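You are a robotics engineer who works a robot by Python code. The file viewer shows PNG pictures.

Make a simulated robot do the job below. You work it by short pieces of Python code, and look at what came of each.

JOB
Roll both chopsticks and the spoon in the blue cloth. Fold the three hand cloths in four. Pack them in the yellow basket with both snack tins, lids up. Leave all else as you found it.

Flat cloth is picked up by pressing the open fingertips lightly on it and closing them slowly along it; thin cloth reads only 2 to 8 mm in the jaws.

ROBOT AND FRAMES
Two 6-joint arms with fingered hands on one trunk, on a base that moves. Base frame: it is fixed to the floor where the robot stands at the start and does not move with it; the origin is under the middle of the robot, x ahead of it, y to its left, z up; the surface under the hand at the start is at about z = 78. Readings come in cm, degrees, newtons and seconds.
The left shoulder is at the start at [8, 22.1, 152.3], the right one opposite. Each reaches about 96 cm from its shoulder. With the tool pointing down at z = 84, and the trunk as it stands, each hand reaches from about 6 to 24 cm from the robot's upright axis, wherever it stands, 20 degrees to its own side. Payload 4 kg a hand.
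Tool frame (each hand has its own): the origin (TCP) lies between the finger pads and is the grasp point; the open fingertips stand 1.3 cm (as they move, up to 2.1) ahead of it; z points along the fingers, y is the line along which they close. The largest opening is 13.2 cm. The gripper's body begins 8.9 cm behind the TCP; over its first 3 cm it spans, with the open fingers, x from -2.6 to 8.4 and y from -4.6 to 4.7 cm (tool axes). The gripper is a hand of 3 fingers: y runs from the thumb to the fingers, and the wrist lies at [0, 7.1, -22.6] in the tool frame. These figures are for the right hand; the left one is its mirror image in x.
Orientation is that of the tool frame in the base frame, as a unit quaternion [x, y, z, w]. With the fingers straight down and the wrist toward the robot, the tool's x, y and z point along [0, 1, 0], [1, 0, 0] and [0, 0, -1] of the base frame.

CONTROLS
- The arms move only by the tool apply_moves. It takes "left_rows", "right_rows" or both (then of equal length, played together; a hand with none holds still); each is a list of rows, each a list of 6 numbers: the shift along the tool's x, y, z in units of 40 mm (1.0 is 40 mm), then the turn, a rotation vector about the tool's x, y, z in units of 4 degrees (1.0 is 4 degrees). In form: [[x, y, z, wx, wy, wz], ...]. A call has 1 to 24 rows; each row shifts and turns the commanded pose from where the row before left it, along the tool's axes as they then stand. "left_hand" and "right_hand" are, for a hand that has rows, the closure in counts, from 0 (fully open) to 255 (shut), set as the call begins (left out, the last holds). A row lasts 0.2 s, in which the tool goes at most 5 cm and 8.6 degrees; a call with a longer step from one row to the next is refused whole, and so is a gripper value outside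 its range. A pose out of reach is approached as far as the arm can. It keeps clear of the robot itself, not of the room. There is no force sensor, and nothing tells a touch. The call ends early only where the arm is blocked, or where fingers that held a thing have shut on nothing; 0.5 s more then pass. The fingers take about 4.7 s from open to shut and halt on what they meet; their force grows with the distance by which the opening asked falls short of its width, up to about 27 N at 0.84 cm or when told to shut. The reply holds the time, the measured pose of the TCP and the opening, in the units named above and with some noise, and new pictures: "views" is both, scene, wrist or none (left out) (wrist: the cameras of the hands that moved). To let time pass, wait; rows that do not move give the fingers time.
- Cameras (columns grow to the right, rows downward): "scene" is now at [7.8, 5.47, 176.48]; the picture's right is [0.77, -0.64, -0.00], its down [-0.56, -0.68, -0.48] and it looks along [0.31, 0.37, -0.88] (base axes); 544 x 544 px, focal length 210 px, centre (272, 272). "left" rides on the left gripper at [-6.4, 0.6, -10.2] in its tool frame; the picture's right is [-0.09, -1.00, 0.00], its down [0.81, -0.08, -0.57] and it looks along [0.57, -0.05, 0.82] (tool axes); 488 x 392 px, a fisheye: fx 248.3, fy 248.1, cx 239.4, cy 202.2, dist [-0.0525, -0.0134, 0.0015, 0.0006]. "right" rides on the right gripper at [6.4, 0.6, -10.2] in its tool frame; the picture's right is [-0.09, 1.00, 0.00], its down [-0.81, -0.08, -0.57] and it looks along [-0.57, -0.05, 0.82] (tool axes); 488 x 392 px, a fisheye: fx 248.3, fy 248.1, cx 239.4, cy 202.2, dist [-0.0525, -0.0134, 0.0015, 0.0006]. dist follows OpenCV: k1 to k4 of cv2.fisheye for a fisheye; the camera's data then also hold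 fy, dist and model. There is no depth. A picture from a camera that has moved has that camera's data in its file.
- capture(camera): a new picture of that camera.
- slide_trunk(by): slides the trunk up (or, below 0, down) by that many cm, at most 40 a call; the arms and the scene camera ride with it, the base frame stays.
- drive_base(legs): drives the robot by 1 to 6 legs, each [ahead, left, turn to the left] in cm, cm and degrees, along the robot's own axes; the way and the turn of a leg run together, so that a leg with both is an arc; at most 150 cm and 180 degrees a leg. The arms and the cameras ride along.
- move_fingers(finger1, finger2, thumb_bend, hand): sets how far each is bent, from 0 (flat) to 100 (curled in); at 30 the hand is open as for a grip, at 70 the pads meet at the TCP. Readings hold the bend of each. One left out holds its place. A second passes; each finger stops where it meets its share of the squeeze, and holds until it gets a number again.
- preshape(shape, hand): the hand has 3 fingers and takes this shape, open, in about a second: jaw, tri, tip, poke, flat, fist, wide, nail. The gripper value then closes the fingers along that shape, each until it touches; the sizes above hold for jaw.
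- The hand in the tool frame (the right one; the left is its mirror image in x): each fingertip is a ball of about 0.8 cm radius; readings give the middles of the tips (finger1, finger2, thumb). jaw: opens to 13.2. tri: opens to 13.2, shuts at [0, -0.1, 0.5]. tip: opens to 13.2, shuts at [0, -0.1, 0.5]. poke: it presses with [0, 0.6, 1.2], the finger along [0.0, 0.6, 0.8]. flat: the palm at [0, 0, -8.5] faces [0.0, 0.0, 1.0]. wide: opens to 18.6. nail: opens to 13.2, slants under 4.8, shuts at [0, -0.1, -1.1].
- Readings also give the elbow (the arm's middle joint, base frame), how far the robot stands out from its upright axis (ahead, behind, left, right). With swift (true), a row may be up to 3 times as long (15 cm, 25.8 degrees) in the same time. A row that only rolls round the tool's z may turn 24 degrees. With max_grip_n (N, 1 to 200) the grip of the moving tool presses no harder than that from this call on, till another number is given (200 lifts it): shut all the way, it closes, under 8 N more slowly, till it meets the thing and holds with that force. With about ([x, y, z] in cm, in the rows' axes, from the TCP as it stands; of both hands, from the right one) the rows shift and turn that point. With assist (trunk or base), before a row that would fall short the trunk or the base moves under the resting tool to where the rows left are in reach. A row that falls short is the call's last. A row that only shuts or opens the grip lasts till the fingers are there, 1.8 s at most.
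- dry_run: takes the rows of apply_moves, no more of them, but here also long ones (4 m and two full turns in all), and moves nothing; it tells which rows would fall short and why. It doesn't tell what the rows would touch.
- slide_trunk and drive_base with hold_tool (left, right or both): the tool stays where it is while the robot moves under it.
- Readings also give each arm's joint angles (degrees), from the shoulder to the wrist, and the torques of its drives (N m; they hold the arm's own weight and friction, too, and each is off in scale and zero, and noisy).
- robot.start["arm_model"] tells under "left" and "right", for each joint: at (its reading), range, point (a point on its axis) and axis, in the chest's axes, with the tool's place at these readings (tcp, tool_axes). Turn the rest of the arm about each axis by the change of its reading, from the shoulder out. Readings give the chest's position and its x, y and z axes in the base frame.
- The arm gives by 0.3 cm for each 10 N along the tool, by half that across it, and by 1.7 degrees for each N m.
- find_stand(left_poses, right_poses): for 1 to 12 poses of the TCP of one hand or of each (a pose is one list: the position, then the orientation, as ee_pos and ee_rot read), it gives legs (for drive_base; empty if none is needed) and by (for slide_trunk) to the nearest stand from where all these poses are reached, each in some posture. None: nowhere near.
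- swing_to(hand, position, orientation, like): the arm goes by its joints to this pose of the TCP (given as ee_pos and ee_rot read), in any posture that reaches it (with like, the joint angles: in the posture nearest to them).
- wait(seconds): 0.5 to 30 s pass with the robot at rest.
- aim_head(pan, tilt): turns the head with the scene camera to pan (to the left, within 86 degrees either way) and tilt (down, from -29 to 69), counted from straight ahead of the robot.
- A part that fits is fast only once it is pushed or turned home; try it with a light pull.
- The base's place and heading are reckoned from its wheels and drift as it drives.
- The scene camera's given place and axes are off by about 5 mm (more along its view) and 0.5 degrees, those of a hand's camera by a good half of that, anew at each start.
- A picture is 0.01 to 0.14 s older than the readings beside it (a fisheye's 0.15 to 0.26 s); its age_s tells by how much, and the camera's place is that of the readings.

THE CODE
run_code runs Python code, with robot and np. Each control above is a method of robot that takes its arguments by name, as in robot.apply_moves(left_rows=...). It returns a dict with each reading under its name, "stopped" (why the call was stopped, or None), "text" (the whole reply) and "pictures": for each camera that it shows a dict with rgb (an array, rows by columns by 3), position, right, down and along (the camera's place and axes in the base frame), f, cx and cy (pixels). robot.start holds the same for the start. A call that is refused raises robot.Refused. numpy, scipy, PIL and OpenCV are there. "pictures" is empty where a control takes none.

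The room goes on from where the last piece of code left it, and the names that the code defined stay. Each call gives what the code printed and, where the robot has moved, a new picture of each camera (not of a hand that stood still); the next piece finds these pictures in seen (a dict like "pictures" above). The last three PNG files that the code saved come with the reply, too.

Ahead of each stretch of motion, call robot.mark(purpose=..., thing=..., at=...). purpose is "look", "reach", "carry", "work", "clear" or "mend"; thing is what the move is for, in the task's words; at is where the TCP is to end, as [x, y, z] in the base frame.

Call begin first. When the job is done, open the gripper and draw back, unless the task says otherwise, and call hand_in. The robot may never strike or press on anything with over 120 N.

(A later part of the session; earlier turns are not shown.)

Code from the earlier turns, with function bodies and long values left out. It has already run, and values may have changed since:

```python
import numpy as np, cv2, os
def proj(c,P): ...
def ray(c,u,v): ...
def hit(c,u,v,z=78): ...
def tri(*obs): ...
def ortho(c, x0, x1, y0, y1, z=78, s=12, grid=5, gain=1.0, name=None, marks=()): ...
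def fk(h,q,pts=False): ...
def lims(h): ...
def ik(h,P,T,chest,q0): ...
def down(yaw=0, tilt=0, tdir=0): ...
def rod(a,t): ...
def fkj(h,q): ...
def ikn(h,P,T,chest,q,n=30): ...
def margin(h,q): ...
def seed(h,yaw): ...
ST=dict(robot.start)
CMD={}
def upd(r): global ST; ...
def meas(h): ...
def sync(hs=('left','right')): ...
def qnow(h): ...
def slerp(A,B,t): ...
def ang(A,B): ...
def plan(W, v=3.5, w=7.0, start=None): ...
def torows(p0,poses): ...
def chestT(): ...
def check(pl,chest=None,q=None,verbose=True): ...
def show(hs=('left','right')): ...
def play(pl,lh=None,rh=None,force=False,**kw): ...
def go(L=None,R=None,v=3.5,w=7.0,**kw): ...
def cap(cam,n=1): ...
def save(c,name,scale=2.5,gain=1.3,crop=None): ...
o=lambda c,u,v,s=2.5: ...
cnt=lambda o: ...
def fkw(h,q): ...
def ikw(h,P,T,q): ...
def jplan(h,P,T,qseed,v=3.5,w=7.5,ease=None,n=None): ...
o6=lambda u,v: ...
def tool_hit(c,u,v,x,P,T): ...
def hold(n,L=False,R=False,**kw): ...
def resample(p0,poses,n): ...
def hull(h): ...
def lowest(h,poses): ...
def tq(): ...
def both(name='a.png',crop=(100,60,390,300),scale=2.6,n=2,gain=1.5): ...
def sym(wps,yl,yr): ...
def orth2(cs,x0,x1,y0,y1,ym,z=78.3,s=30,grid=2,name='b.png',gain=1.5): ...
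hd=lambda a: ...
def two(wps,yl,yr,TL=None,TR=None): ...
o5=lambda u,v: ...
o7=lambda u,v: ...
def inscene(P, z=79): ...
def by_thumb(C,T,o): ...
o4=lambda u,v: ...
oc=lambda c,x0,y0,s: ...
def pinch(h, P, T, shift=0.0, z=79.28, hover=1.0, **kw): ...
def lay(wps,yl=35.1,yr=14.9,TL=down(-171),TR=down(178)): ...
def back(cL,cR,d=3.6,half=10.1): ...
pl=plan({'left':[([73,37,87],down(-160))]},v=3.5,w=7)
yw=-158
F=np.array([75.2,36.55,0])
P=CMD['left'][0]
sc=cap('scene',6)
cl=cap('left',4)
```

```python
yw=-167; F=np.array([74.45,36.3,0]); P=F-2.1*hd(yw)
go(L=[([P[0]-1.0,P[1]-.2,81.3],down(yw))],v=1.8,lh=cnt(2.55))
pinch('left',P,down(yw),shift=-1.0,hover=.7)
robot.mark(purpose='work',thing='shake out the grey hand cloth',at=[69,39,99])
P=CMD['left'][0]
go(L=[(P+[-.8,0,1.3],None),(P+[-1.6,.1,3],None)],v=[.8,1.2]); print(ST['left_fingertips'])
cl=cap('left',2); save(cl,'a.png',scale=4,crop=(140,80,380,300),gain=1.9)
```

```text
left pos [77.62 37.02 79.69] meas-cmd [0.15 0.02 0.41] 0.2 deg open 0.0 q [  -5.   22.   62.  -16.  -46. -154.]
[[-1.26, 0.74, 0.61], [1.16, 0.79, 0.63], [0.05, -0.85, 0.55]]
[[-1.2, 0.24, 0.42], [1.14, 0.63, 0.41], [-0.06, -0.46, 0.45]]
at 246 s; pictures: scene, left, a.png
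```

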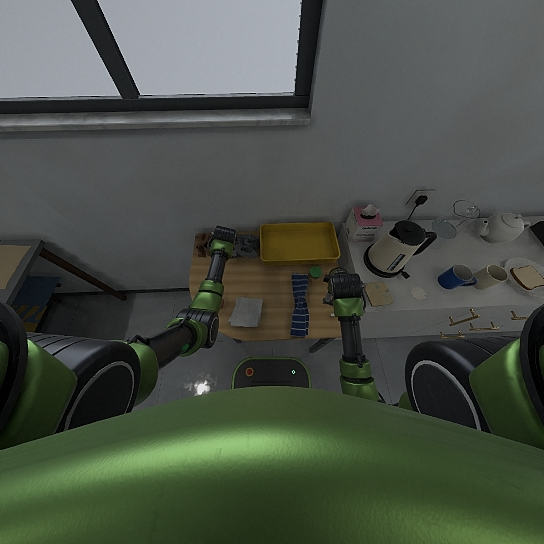

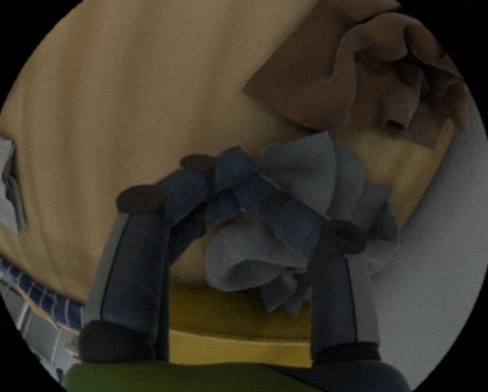

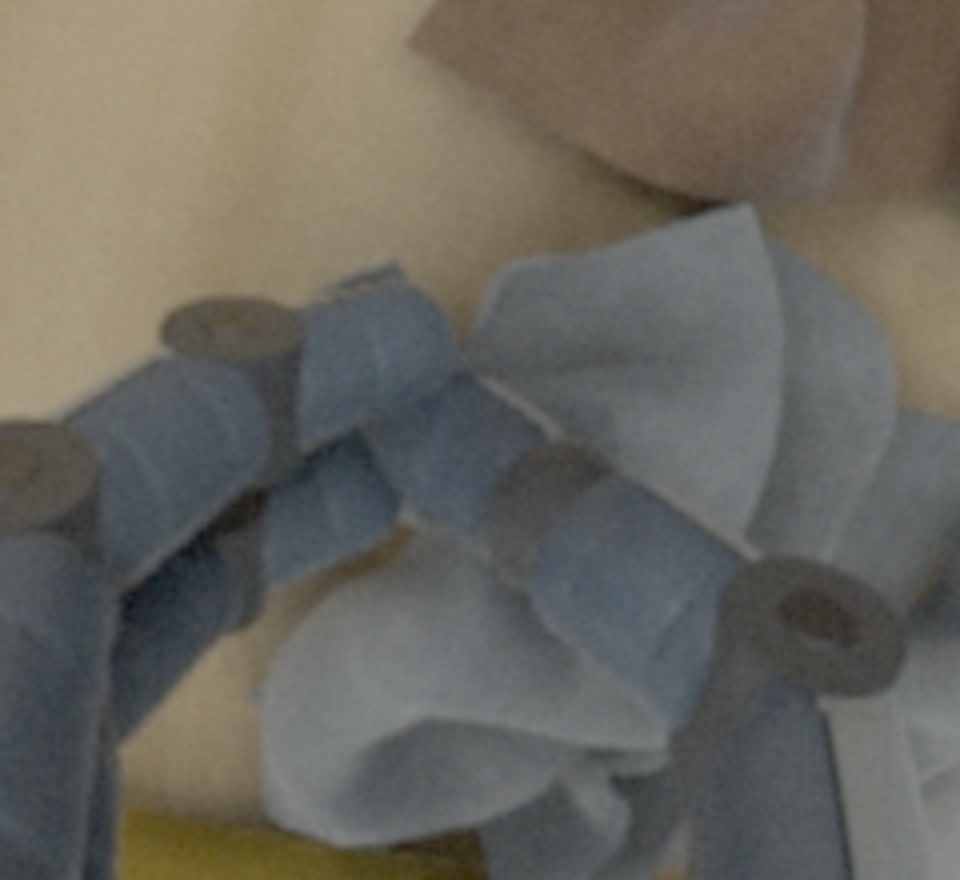

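```python
go(L=[([74,37.5,88],None),([70,39,99],down(-160))],v=[1.6,2.2]); show(['left']); print(ST['left_fingertips'])
cs=both(crop=None,scale=1.6,gain=1.8,n=3)
sc=cap('scene',6); save(sc,'b.png',scale=7,crop=(180,210,330,340),gain=1.8)
```

```text
left pos [69.92 39.01 98.99] meas-cmd [-0.08  0.01 -0.01] 0.4 deg open 0.0 q [  -5.   12.  108.  -16.  -83. -158.]
[[-1.2, 0.24, 0.42], [1.14, 0.63, 0.41], [-0.06, -0.46, 0.45]]
at 249 s; pictures: scene, left, a.png, b.png
```

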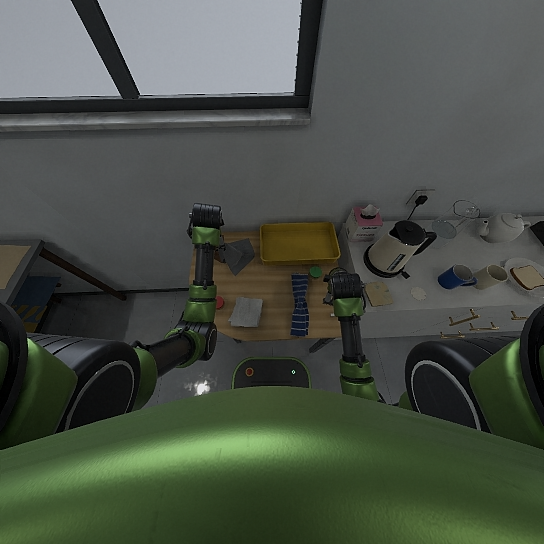

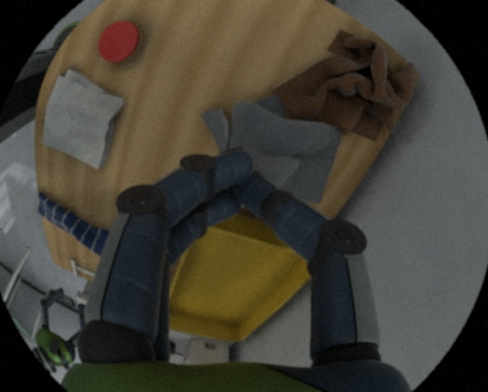

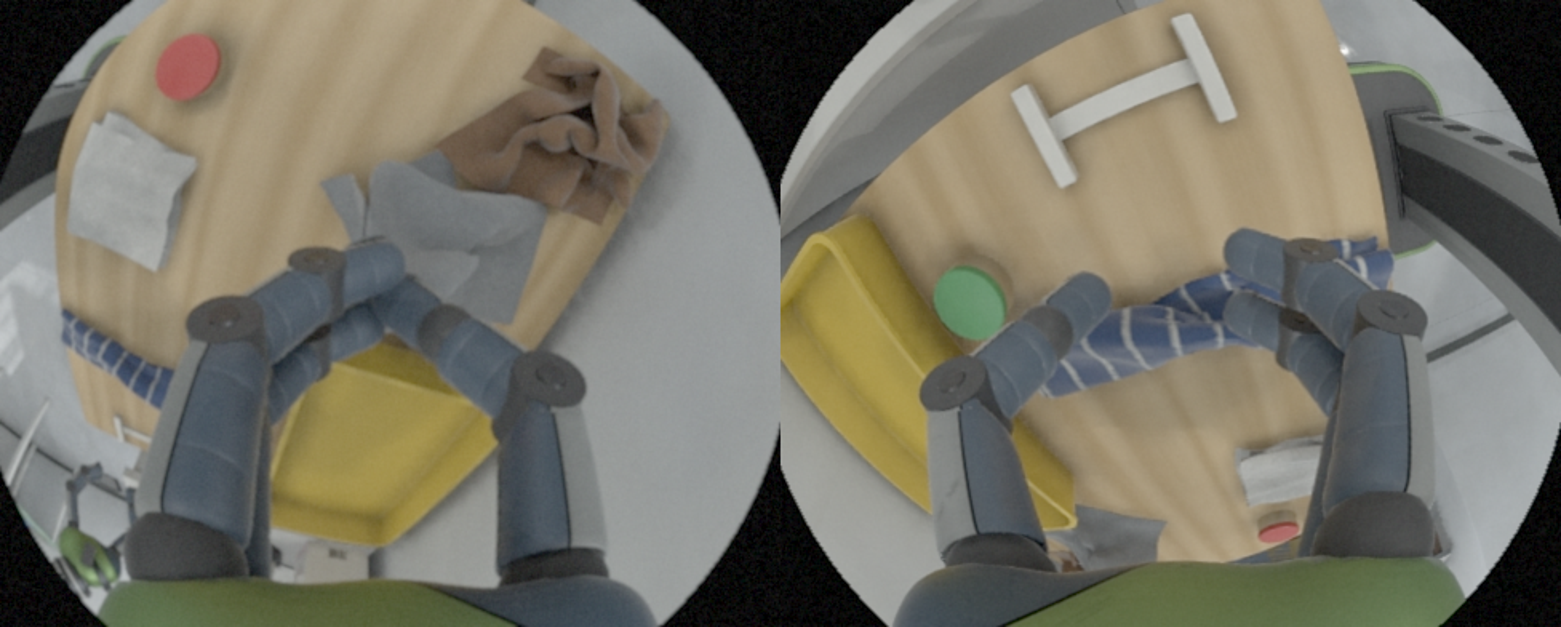

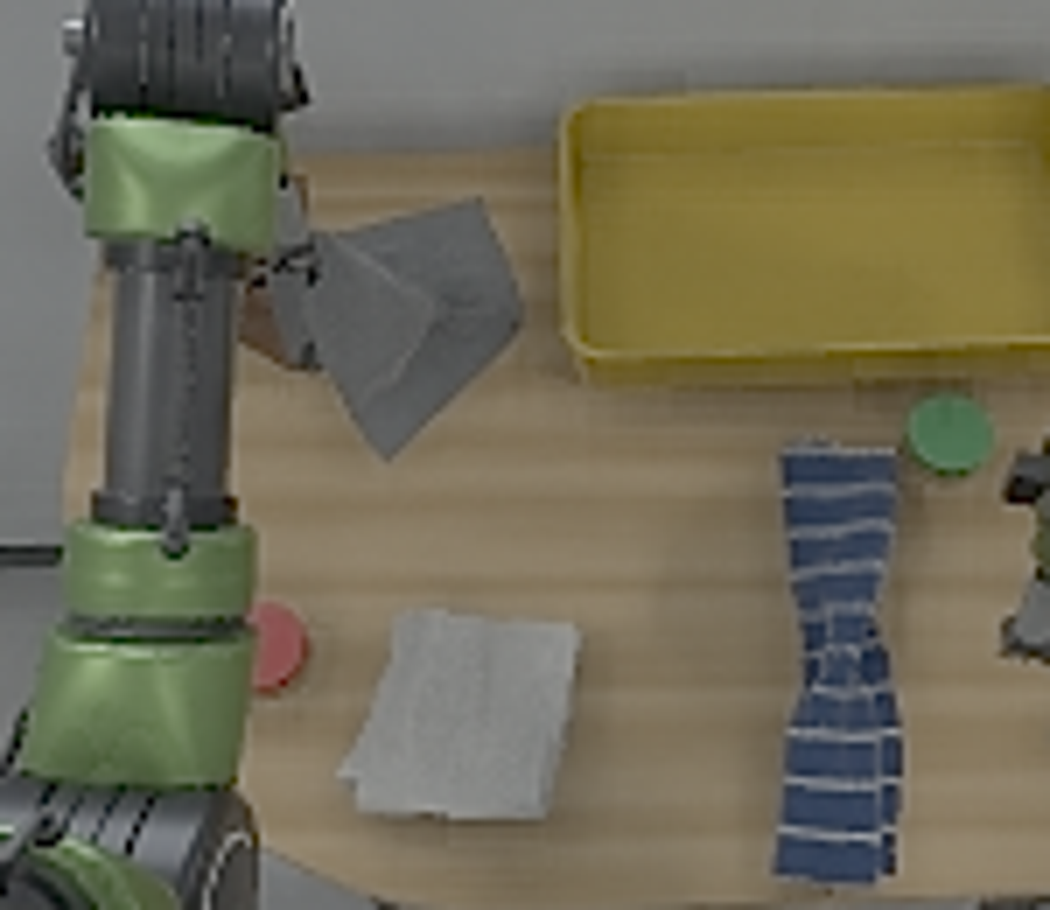

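```python
robot.mark(purpose='work',thing='spread the grey hand cloth',at=[61,52,83])
pl=plan({'left':[([65.5,46,93],down(-156)),([61,52,83],down(-150))],'right':[([56,10,91],down(172)),([61,24,88],down(180))]},v=2.4); check(pl); play(pl,rh=cnt(2.6)); show(); print(ST['left_fingertips'])
cs=both(crop=None,scale=1.6,gain=1.8,n=3)
ortho(cs['right'],54,92,20,60,z=78.3,s=26,gain=1.8,grid=2,name='b.png',marks=[meas('left')[0],meas('right')[0]])
```

```text
check left 14 rows; margins [ 94.  63.  39. 149.  33.  11.] err 0.00 max dq 2 end q [  13.   -3.   99.  -13.  -58. -160.]
 check right 14 rows; margins [ 68.  49.  22. 139.  39.  14.] err 0.00 max dq 4 end q [ -39.   10.   92.  -25.  -71. -139.]
left pos [60.98 52.09 82.94] meas-cmd [-0.02  0.09 -0.06] 0.4 deg open 0.0 q [  13.   -4.  100.  -12.  -58. -160.]
right pos [60.87 24.05 87.93] meas-cmd [-0.13  0.05 -0.07] 0.2 deg open 2.4 q [ -40.    9.   94.  -26.  -71. -139.]
[[-1.2, 0.24, 0.42], [1.14, 0.63, 0.41], [-0.06, -0.46, 0.45]]
at 253 s; pictures: scene, right, left, a.png, b.png
```

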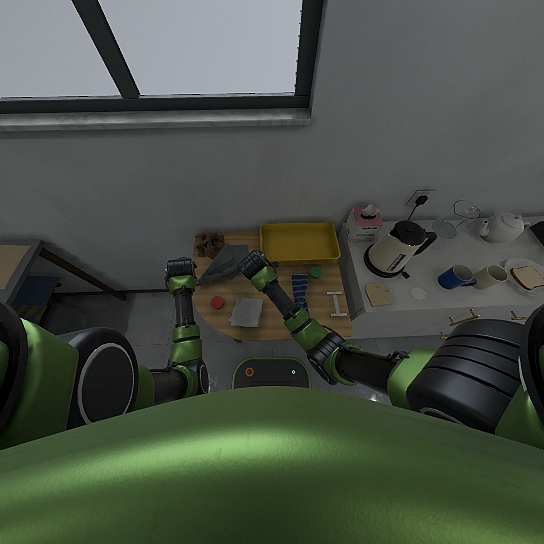

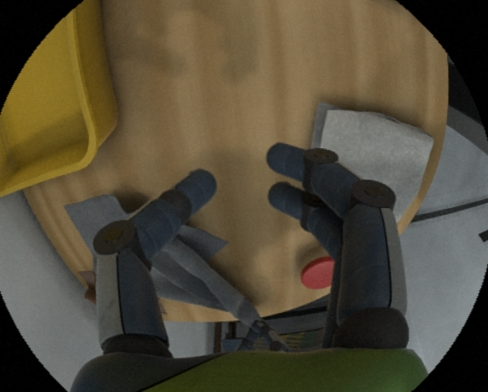

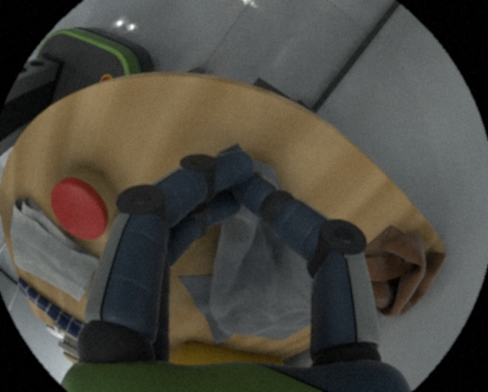

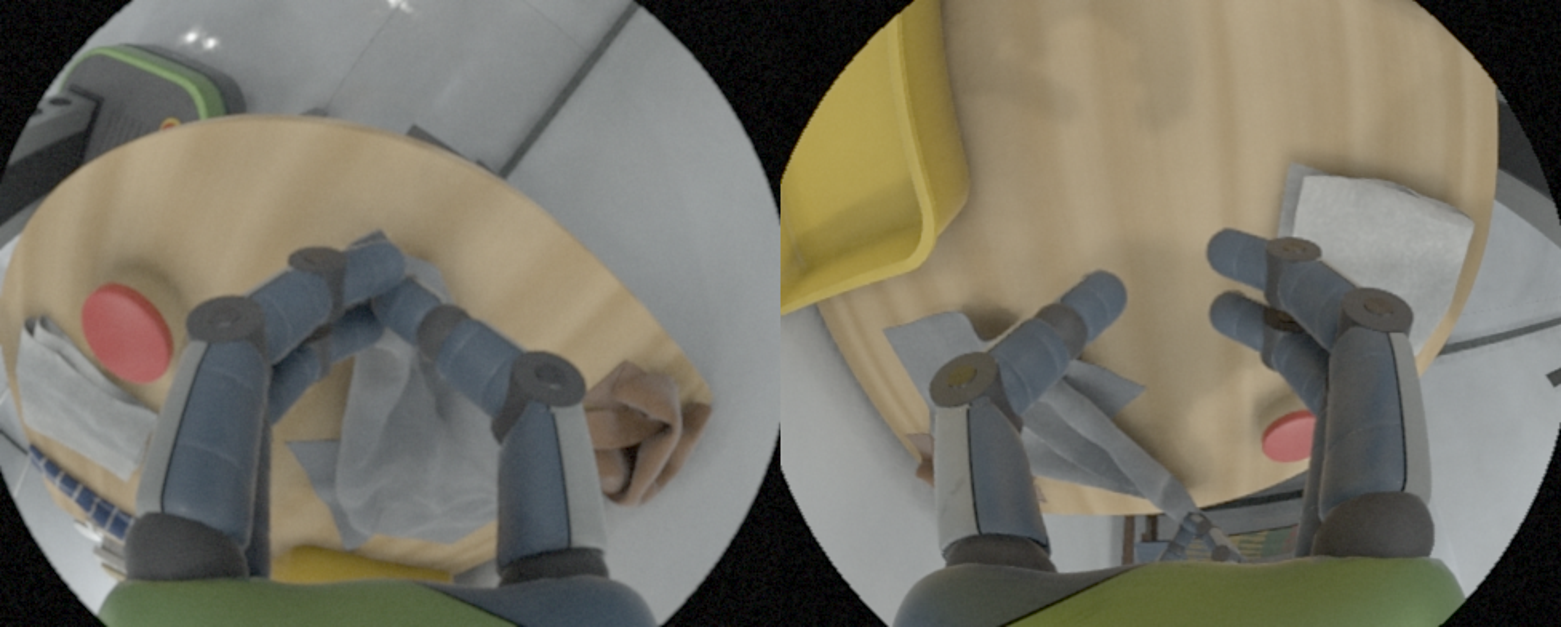

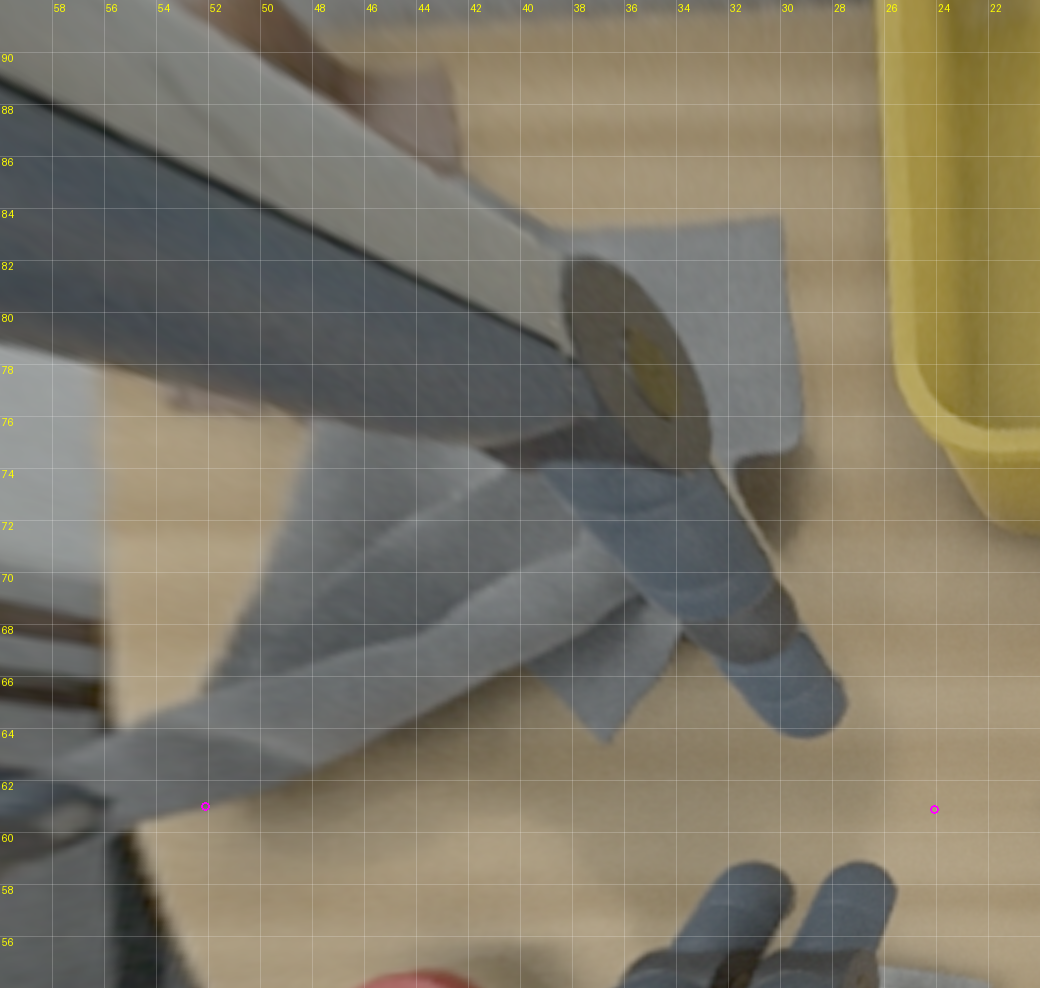

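```python
sc=cap('scene',4); ortho(sc,38,95,-16,60,z=78.3,s=14,gain=1.4,name='a.png')
cs=both('b.png',crop=None,scale=1.7,n=3)
save(sc,'c.png',scale=2.0)
print(cs['left']['position'],cs['right']['position'],sc['position'])
```

```text
[57.28 57.43 93.05] [60.33 17.64 98.14] [ 21.73  18.44 167.39]
at 254 s; pictures: a.png, b.png, c.png
```

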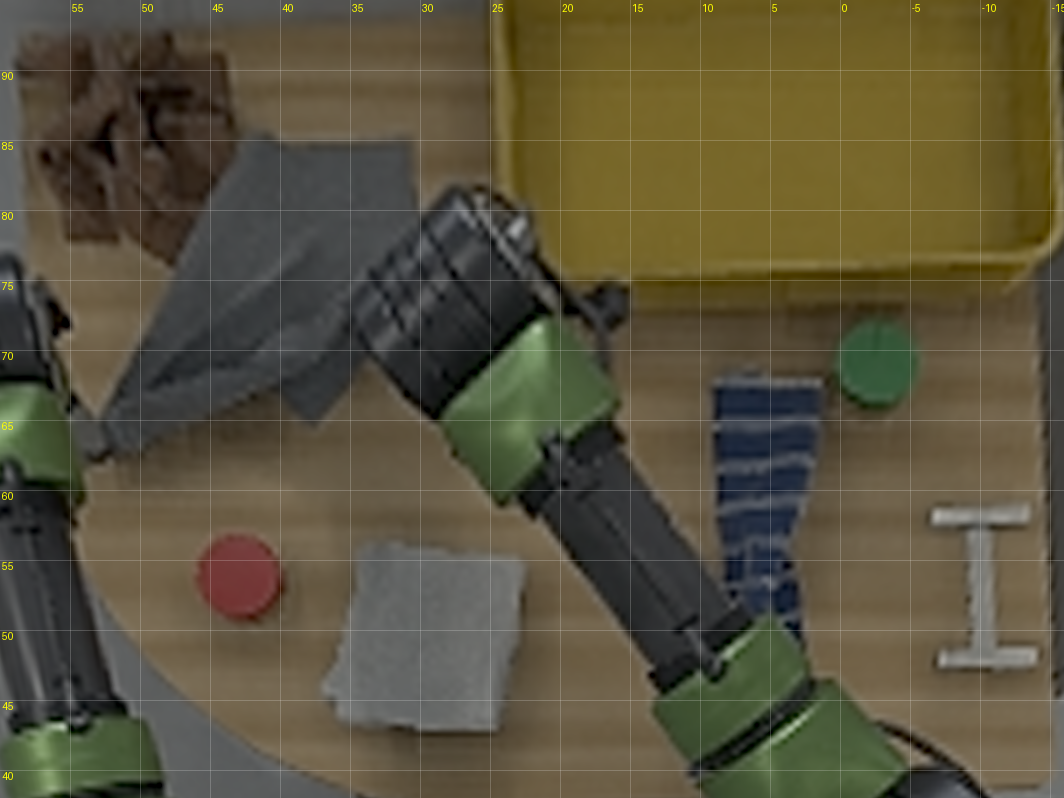

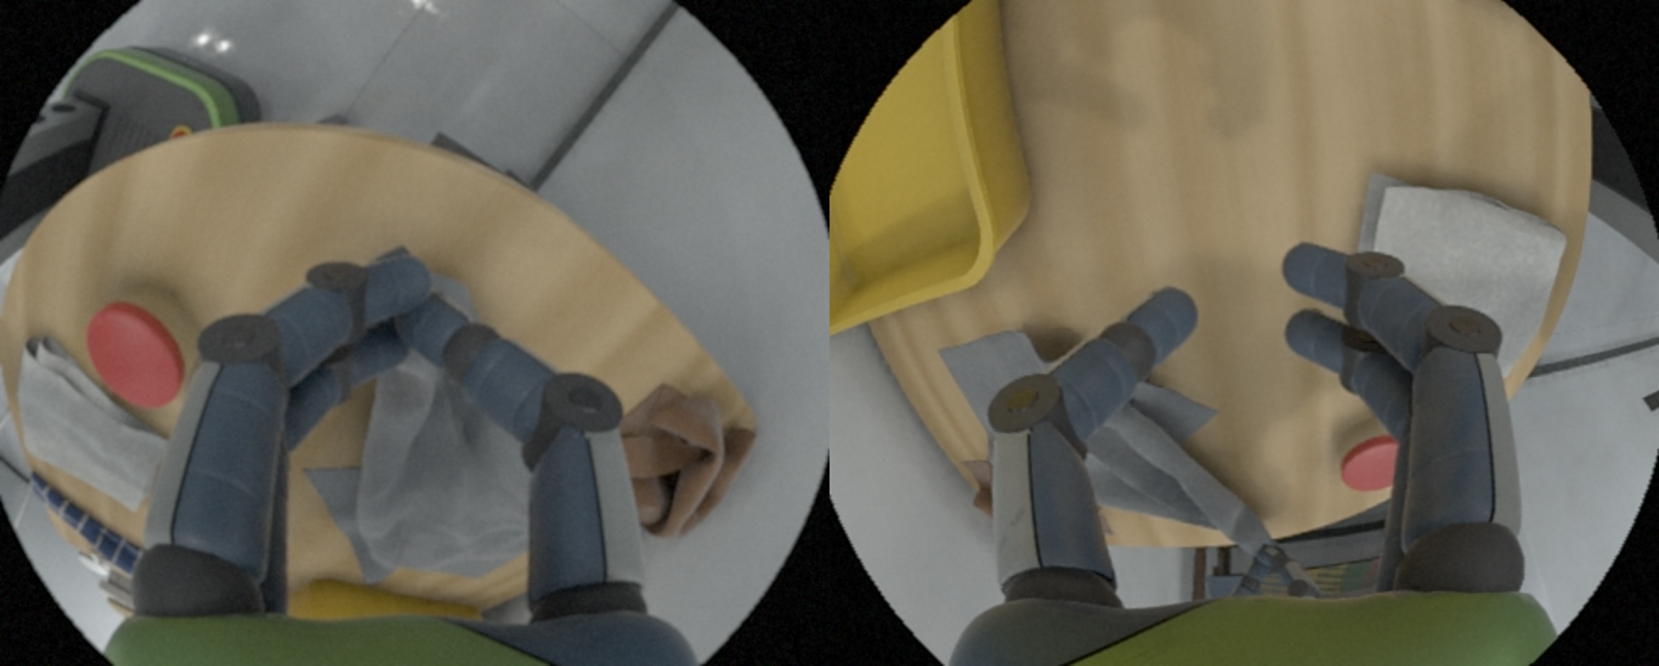

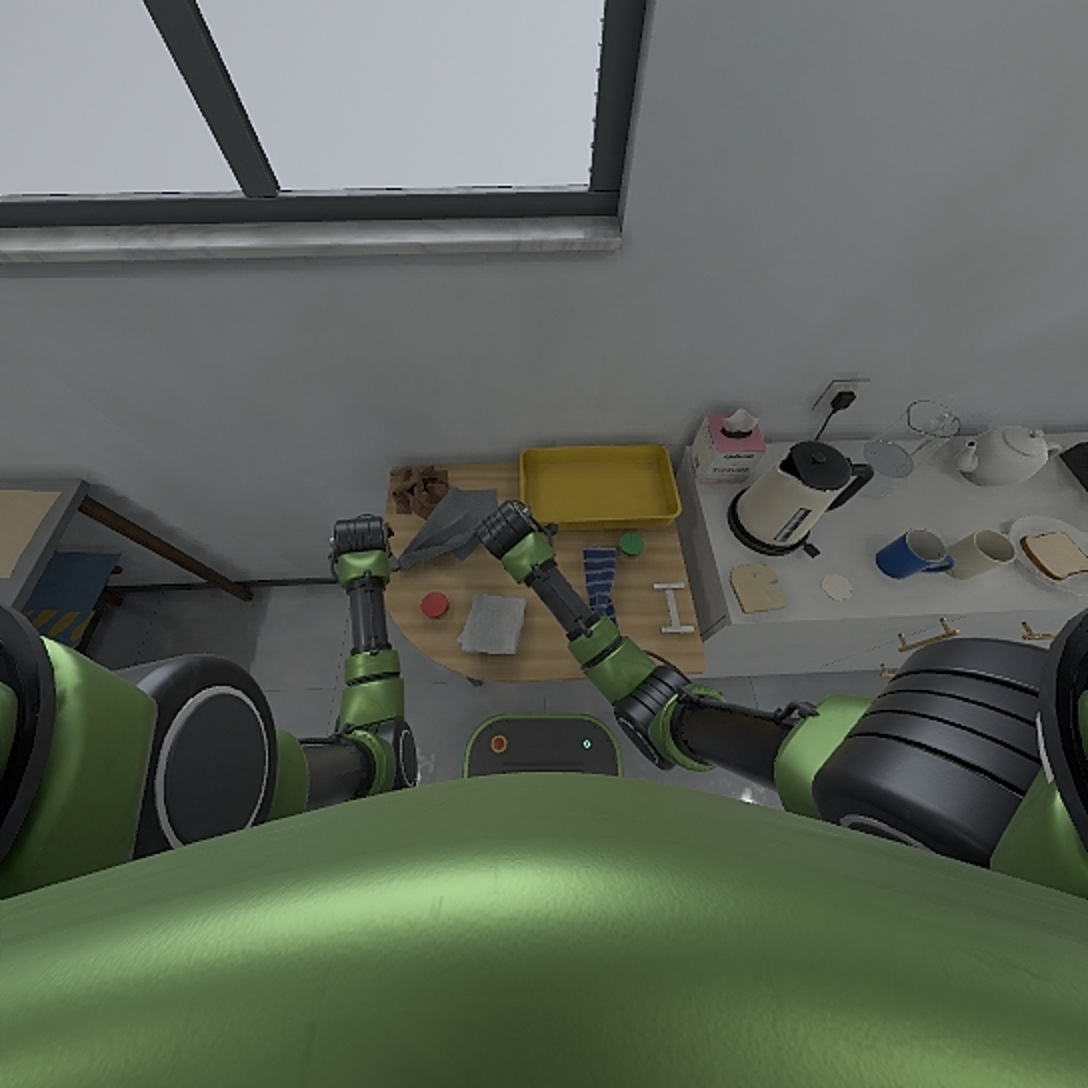

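```python
cs={h:cap(h,6) for h in ('left','right')}
save(cs['left'],'a.png',scale=5,gain=1.3,crop=(160,130,390,360))
save(cs['right'],'b.png',scale=5,gain=1.3,crop=(50,160,300,350))
ortho(cs['right'],56,90,22,56,z=78.2,s=30,grid=2,gain=1.4,name='c.png')
```

```text
at 254 s; pictures: a.png, b.png, c.png
```

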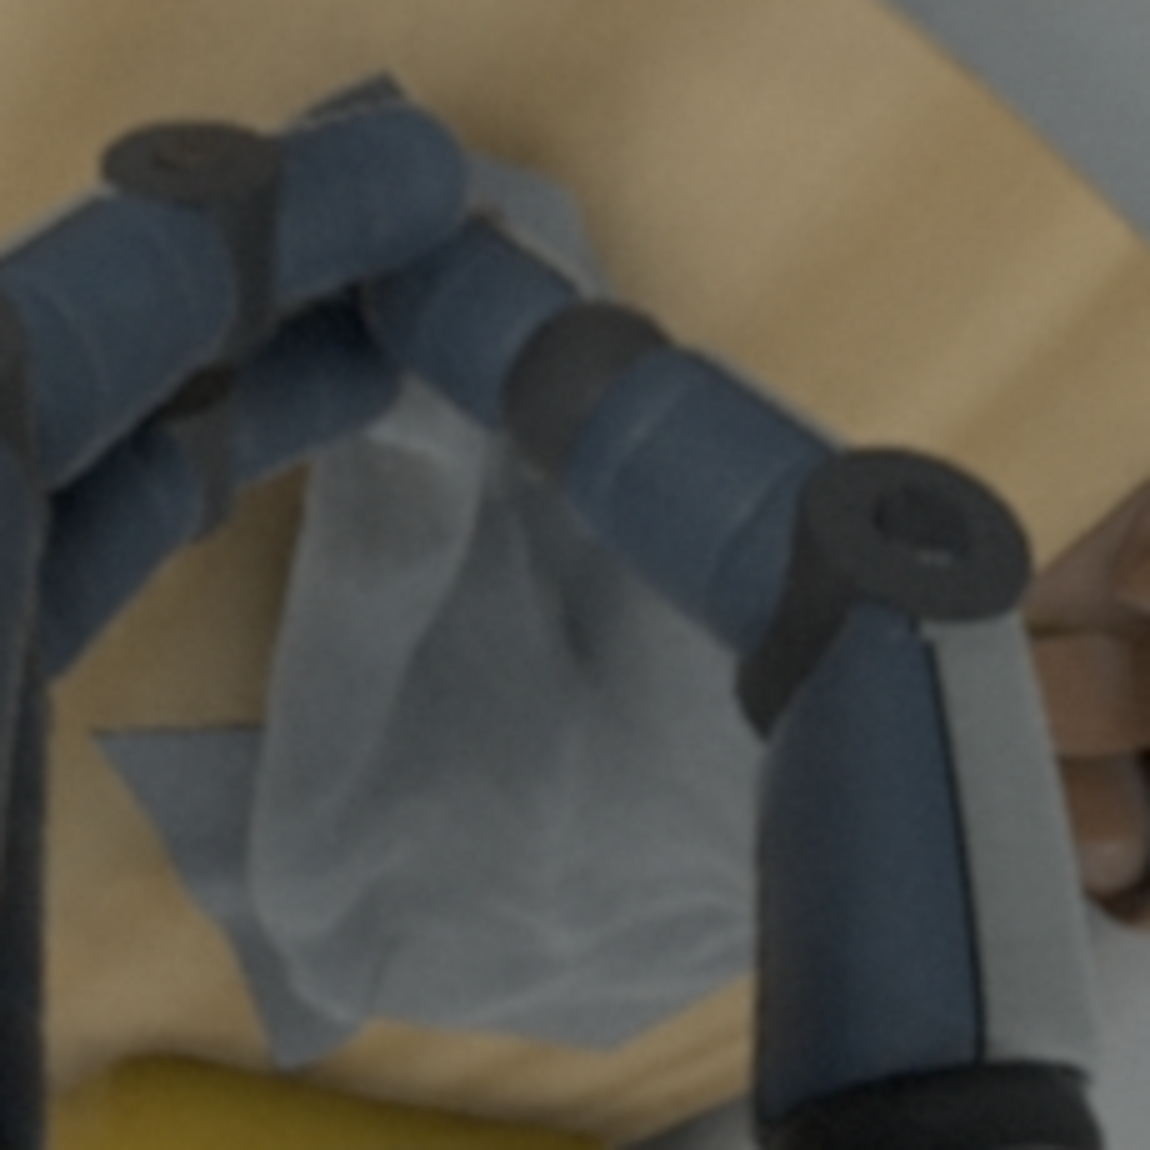

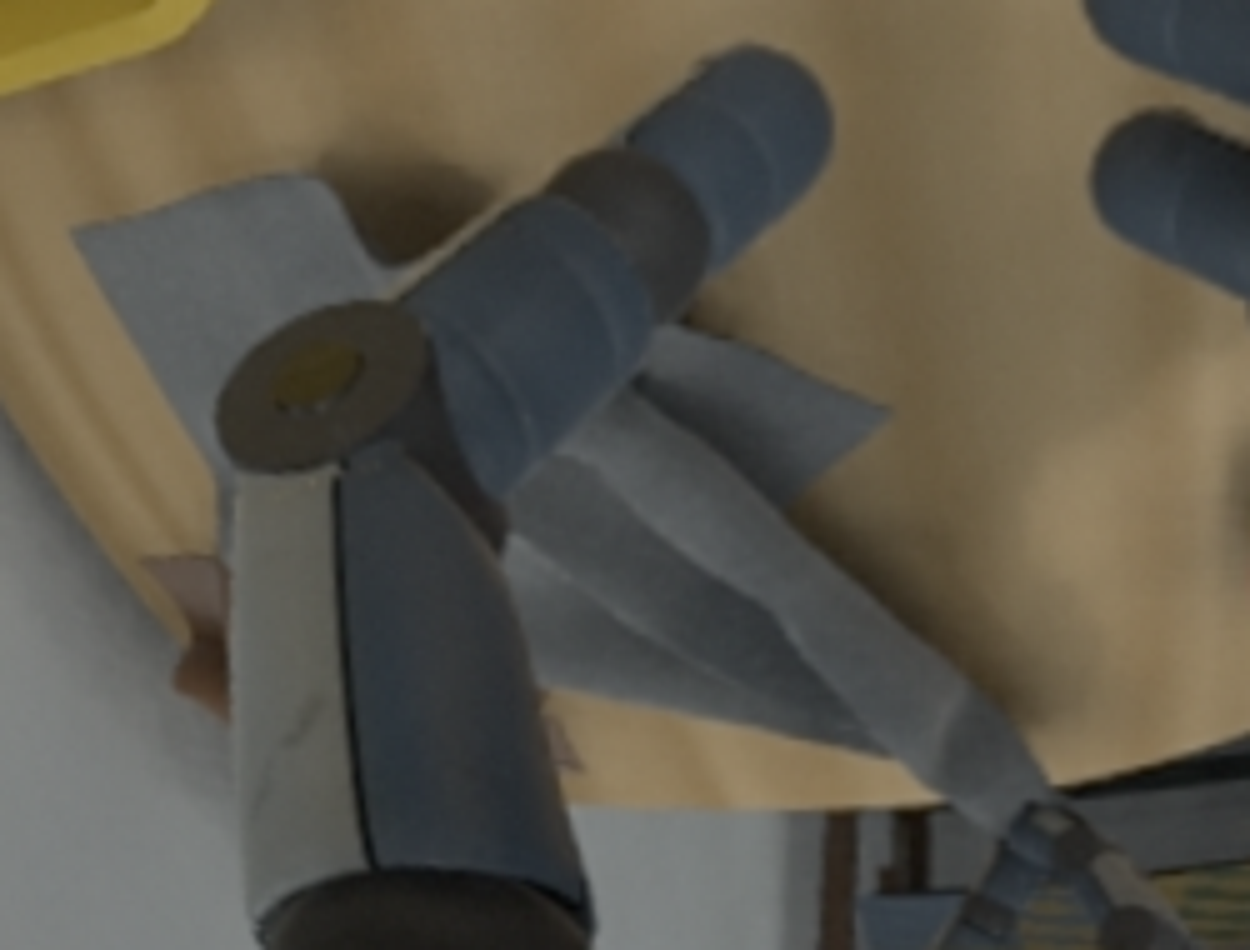

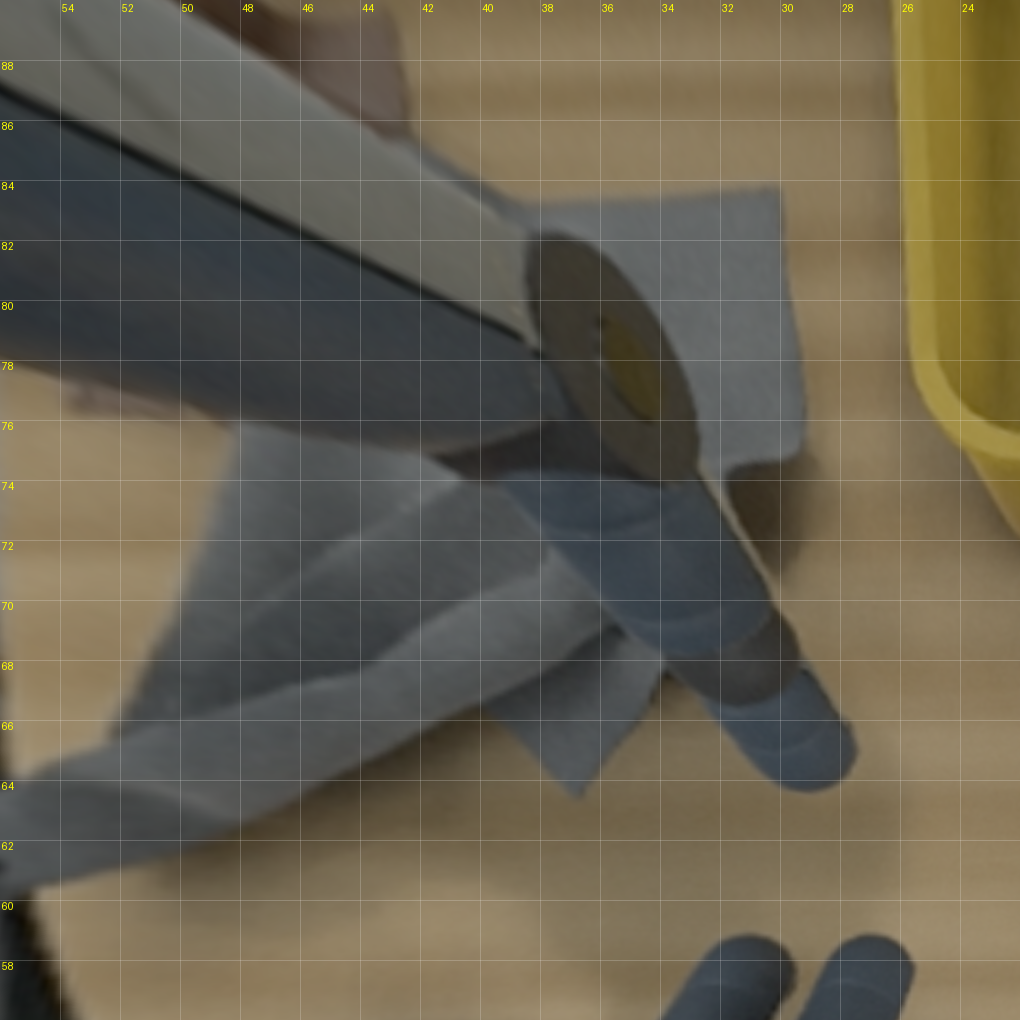

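```python
robot.mark(purpose='work',thing='grey hand cloth: straighten its near edge, right hand to its corner',at=[67,57,85.5])
W={'left':[([64.5,54.5,85.5],down(-149)),([67,57,85.5],down(-146))],'right':[([62,28,87],down(178)),([63.5,32,85.5],down(175))]}
pl=plan(W,v=1.2); check(pl)
play(pl,rh=cnt(2.6)); show(['left','right']); print(ST['left_fingertips'])
cs={h:cap(h,4) for h in ('left','right')}
ortho(cs['right'],56,90,22,56,z=78.2,s=30,grid=2,gain=1.4,name='c.png')
both('b.png',crop=None,scale=1.7,n=2)
sc=cap('scene',3); ortho(sc,50,95,15,62,z=78.3,s=18,gain=1.4,name='a.png')
```

```text
check left 9 rows; margins [ 90.  64.  48. 152.  54.  10.] err 0.00 max dq 2 end q [  17.    8.   91.  -12.  -60. -161.]
 check right 9 rows; margins [ 62.  77.  56. 132.  44.  34.] err 0.00 max dq 3 end q [ -45.   22.   71.  -32.  -68. -125.]
left pos [66.99 57.06 85.38] meas-cmd [-0.01  0.06 -0.12] 0.3 deg open 0.0 q [  17.    7.   92.  -12.  -61. -161.]
right pos [63.38 31.96 85.36] meas-cmd [-0.12 -0.04 -0.14] 0.4 deg open 2.4 q [ -45.   21.   73.  -32.  -68. -125.]
[[-1.2, 0.24, 0.42], [1.14, 0.63, 0.41], [-0.06, -0.46, 0.45]]
at 257 s; pictures: scene, right, left, c.png, b.png, a.png
```

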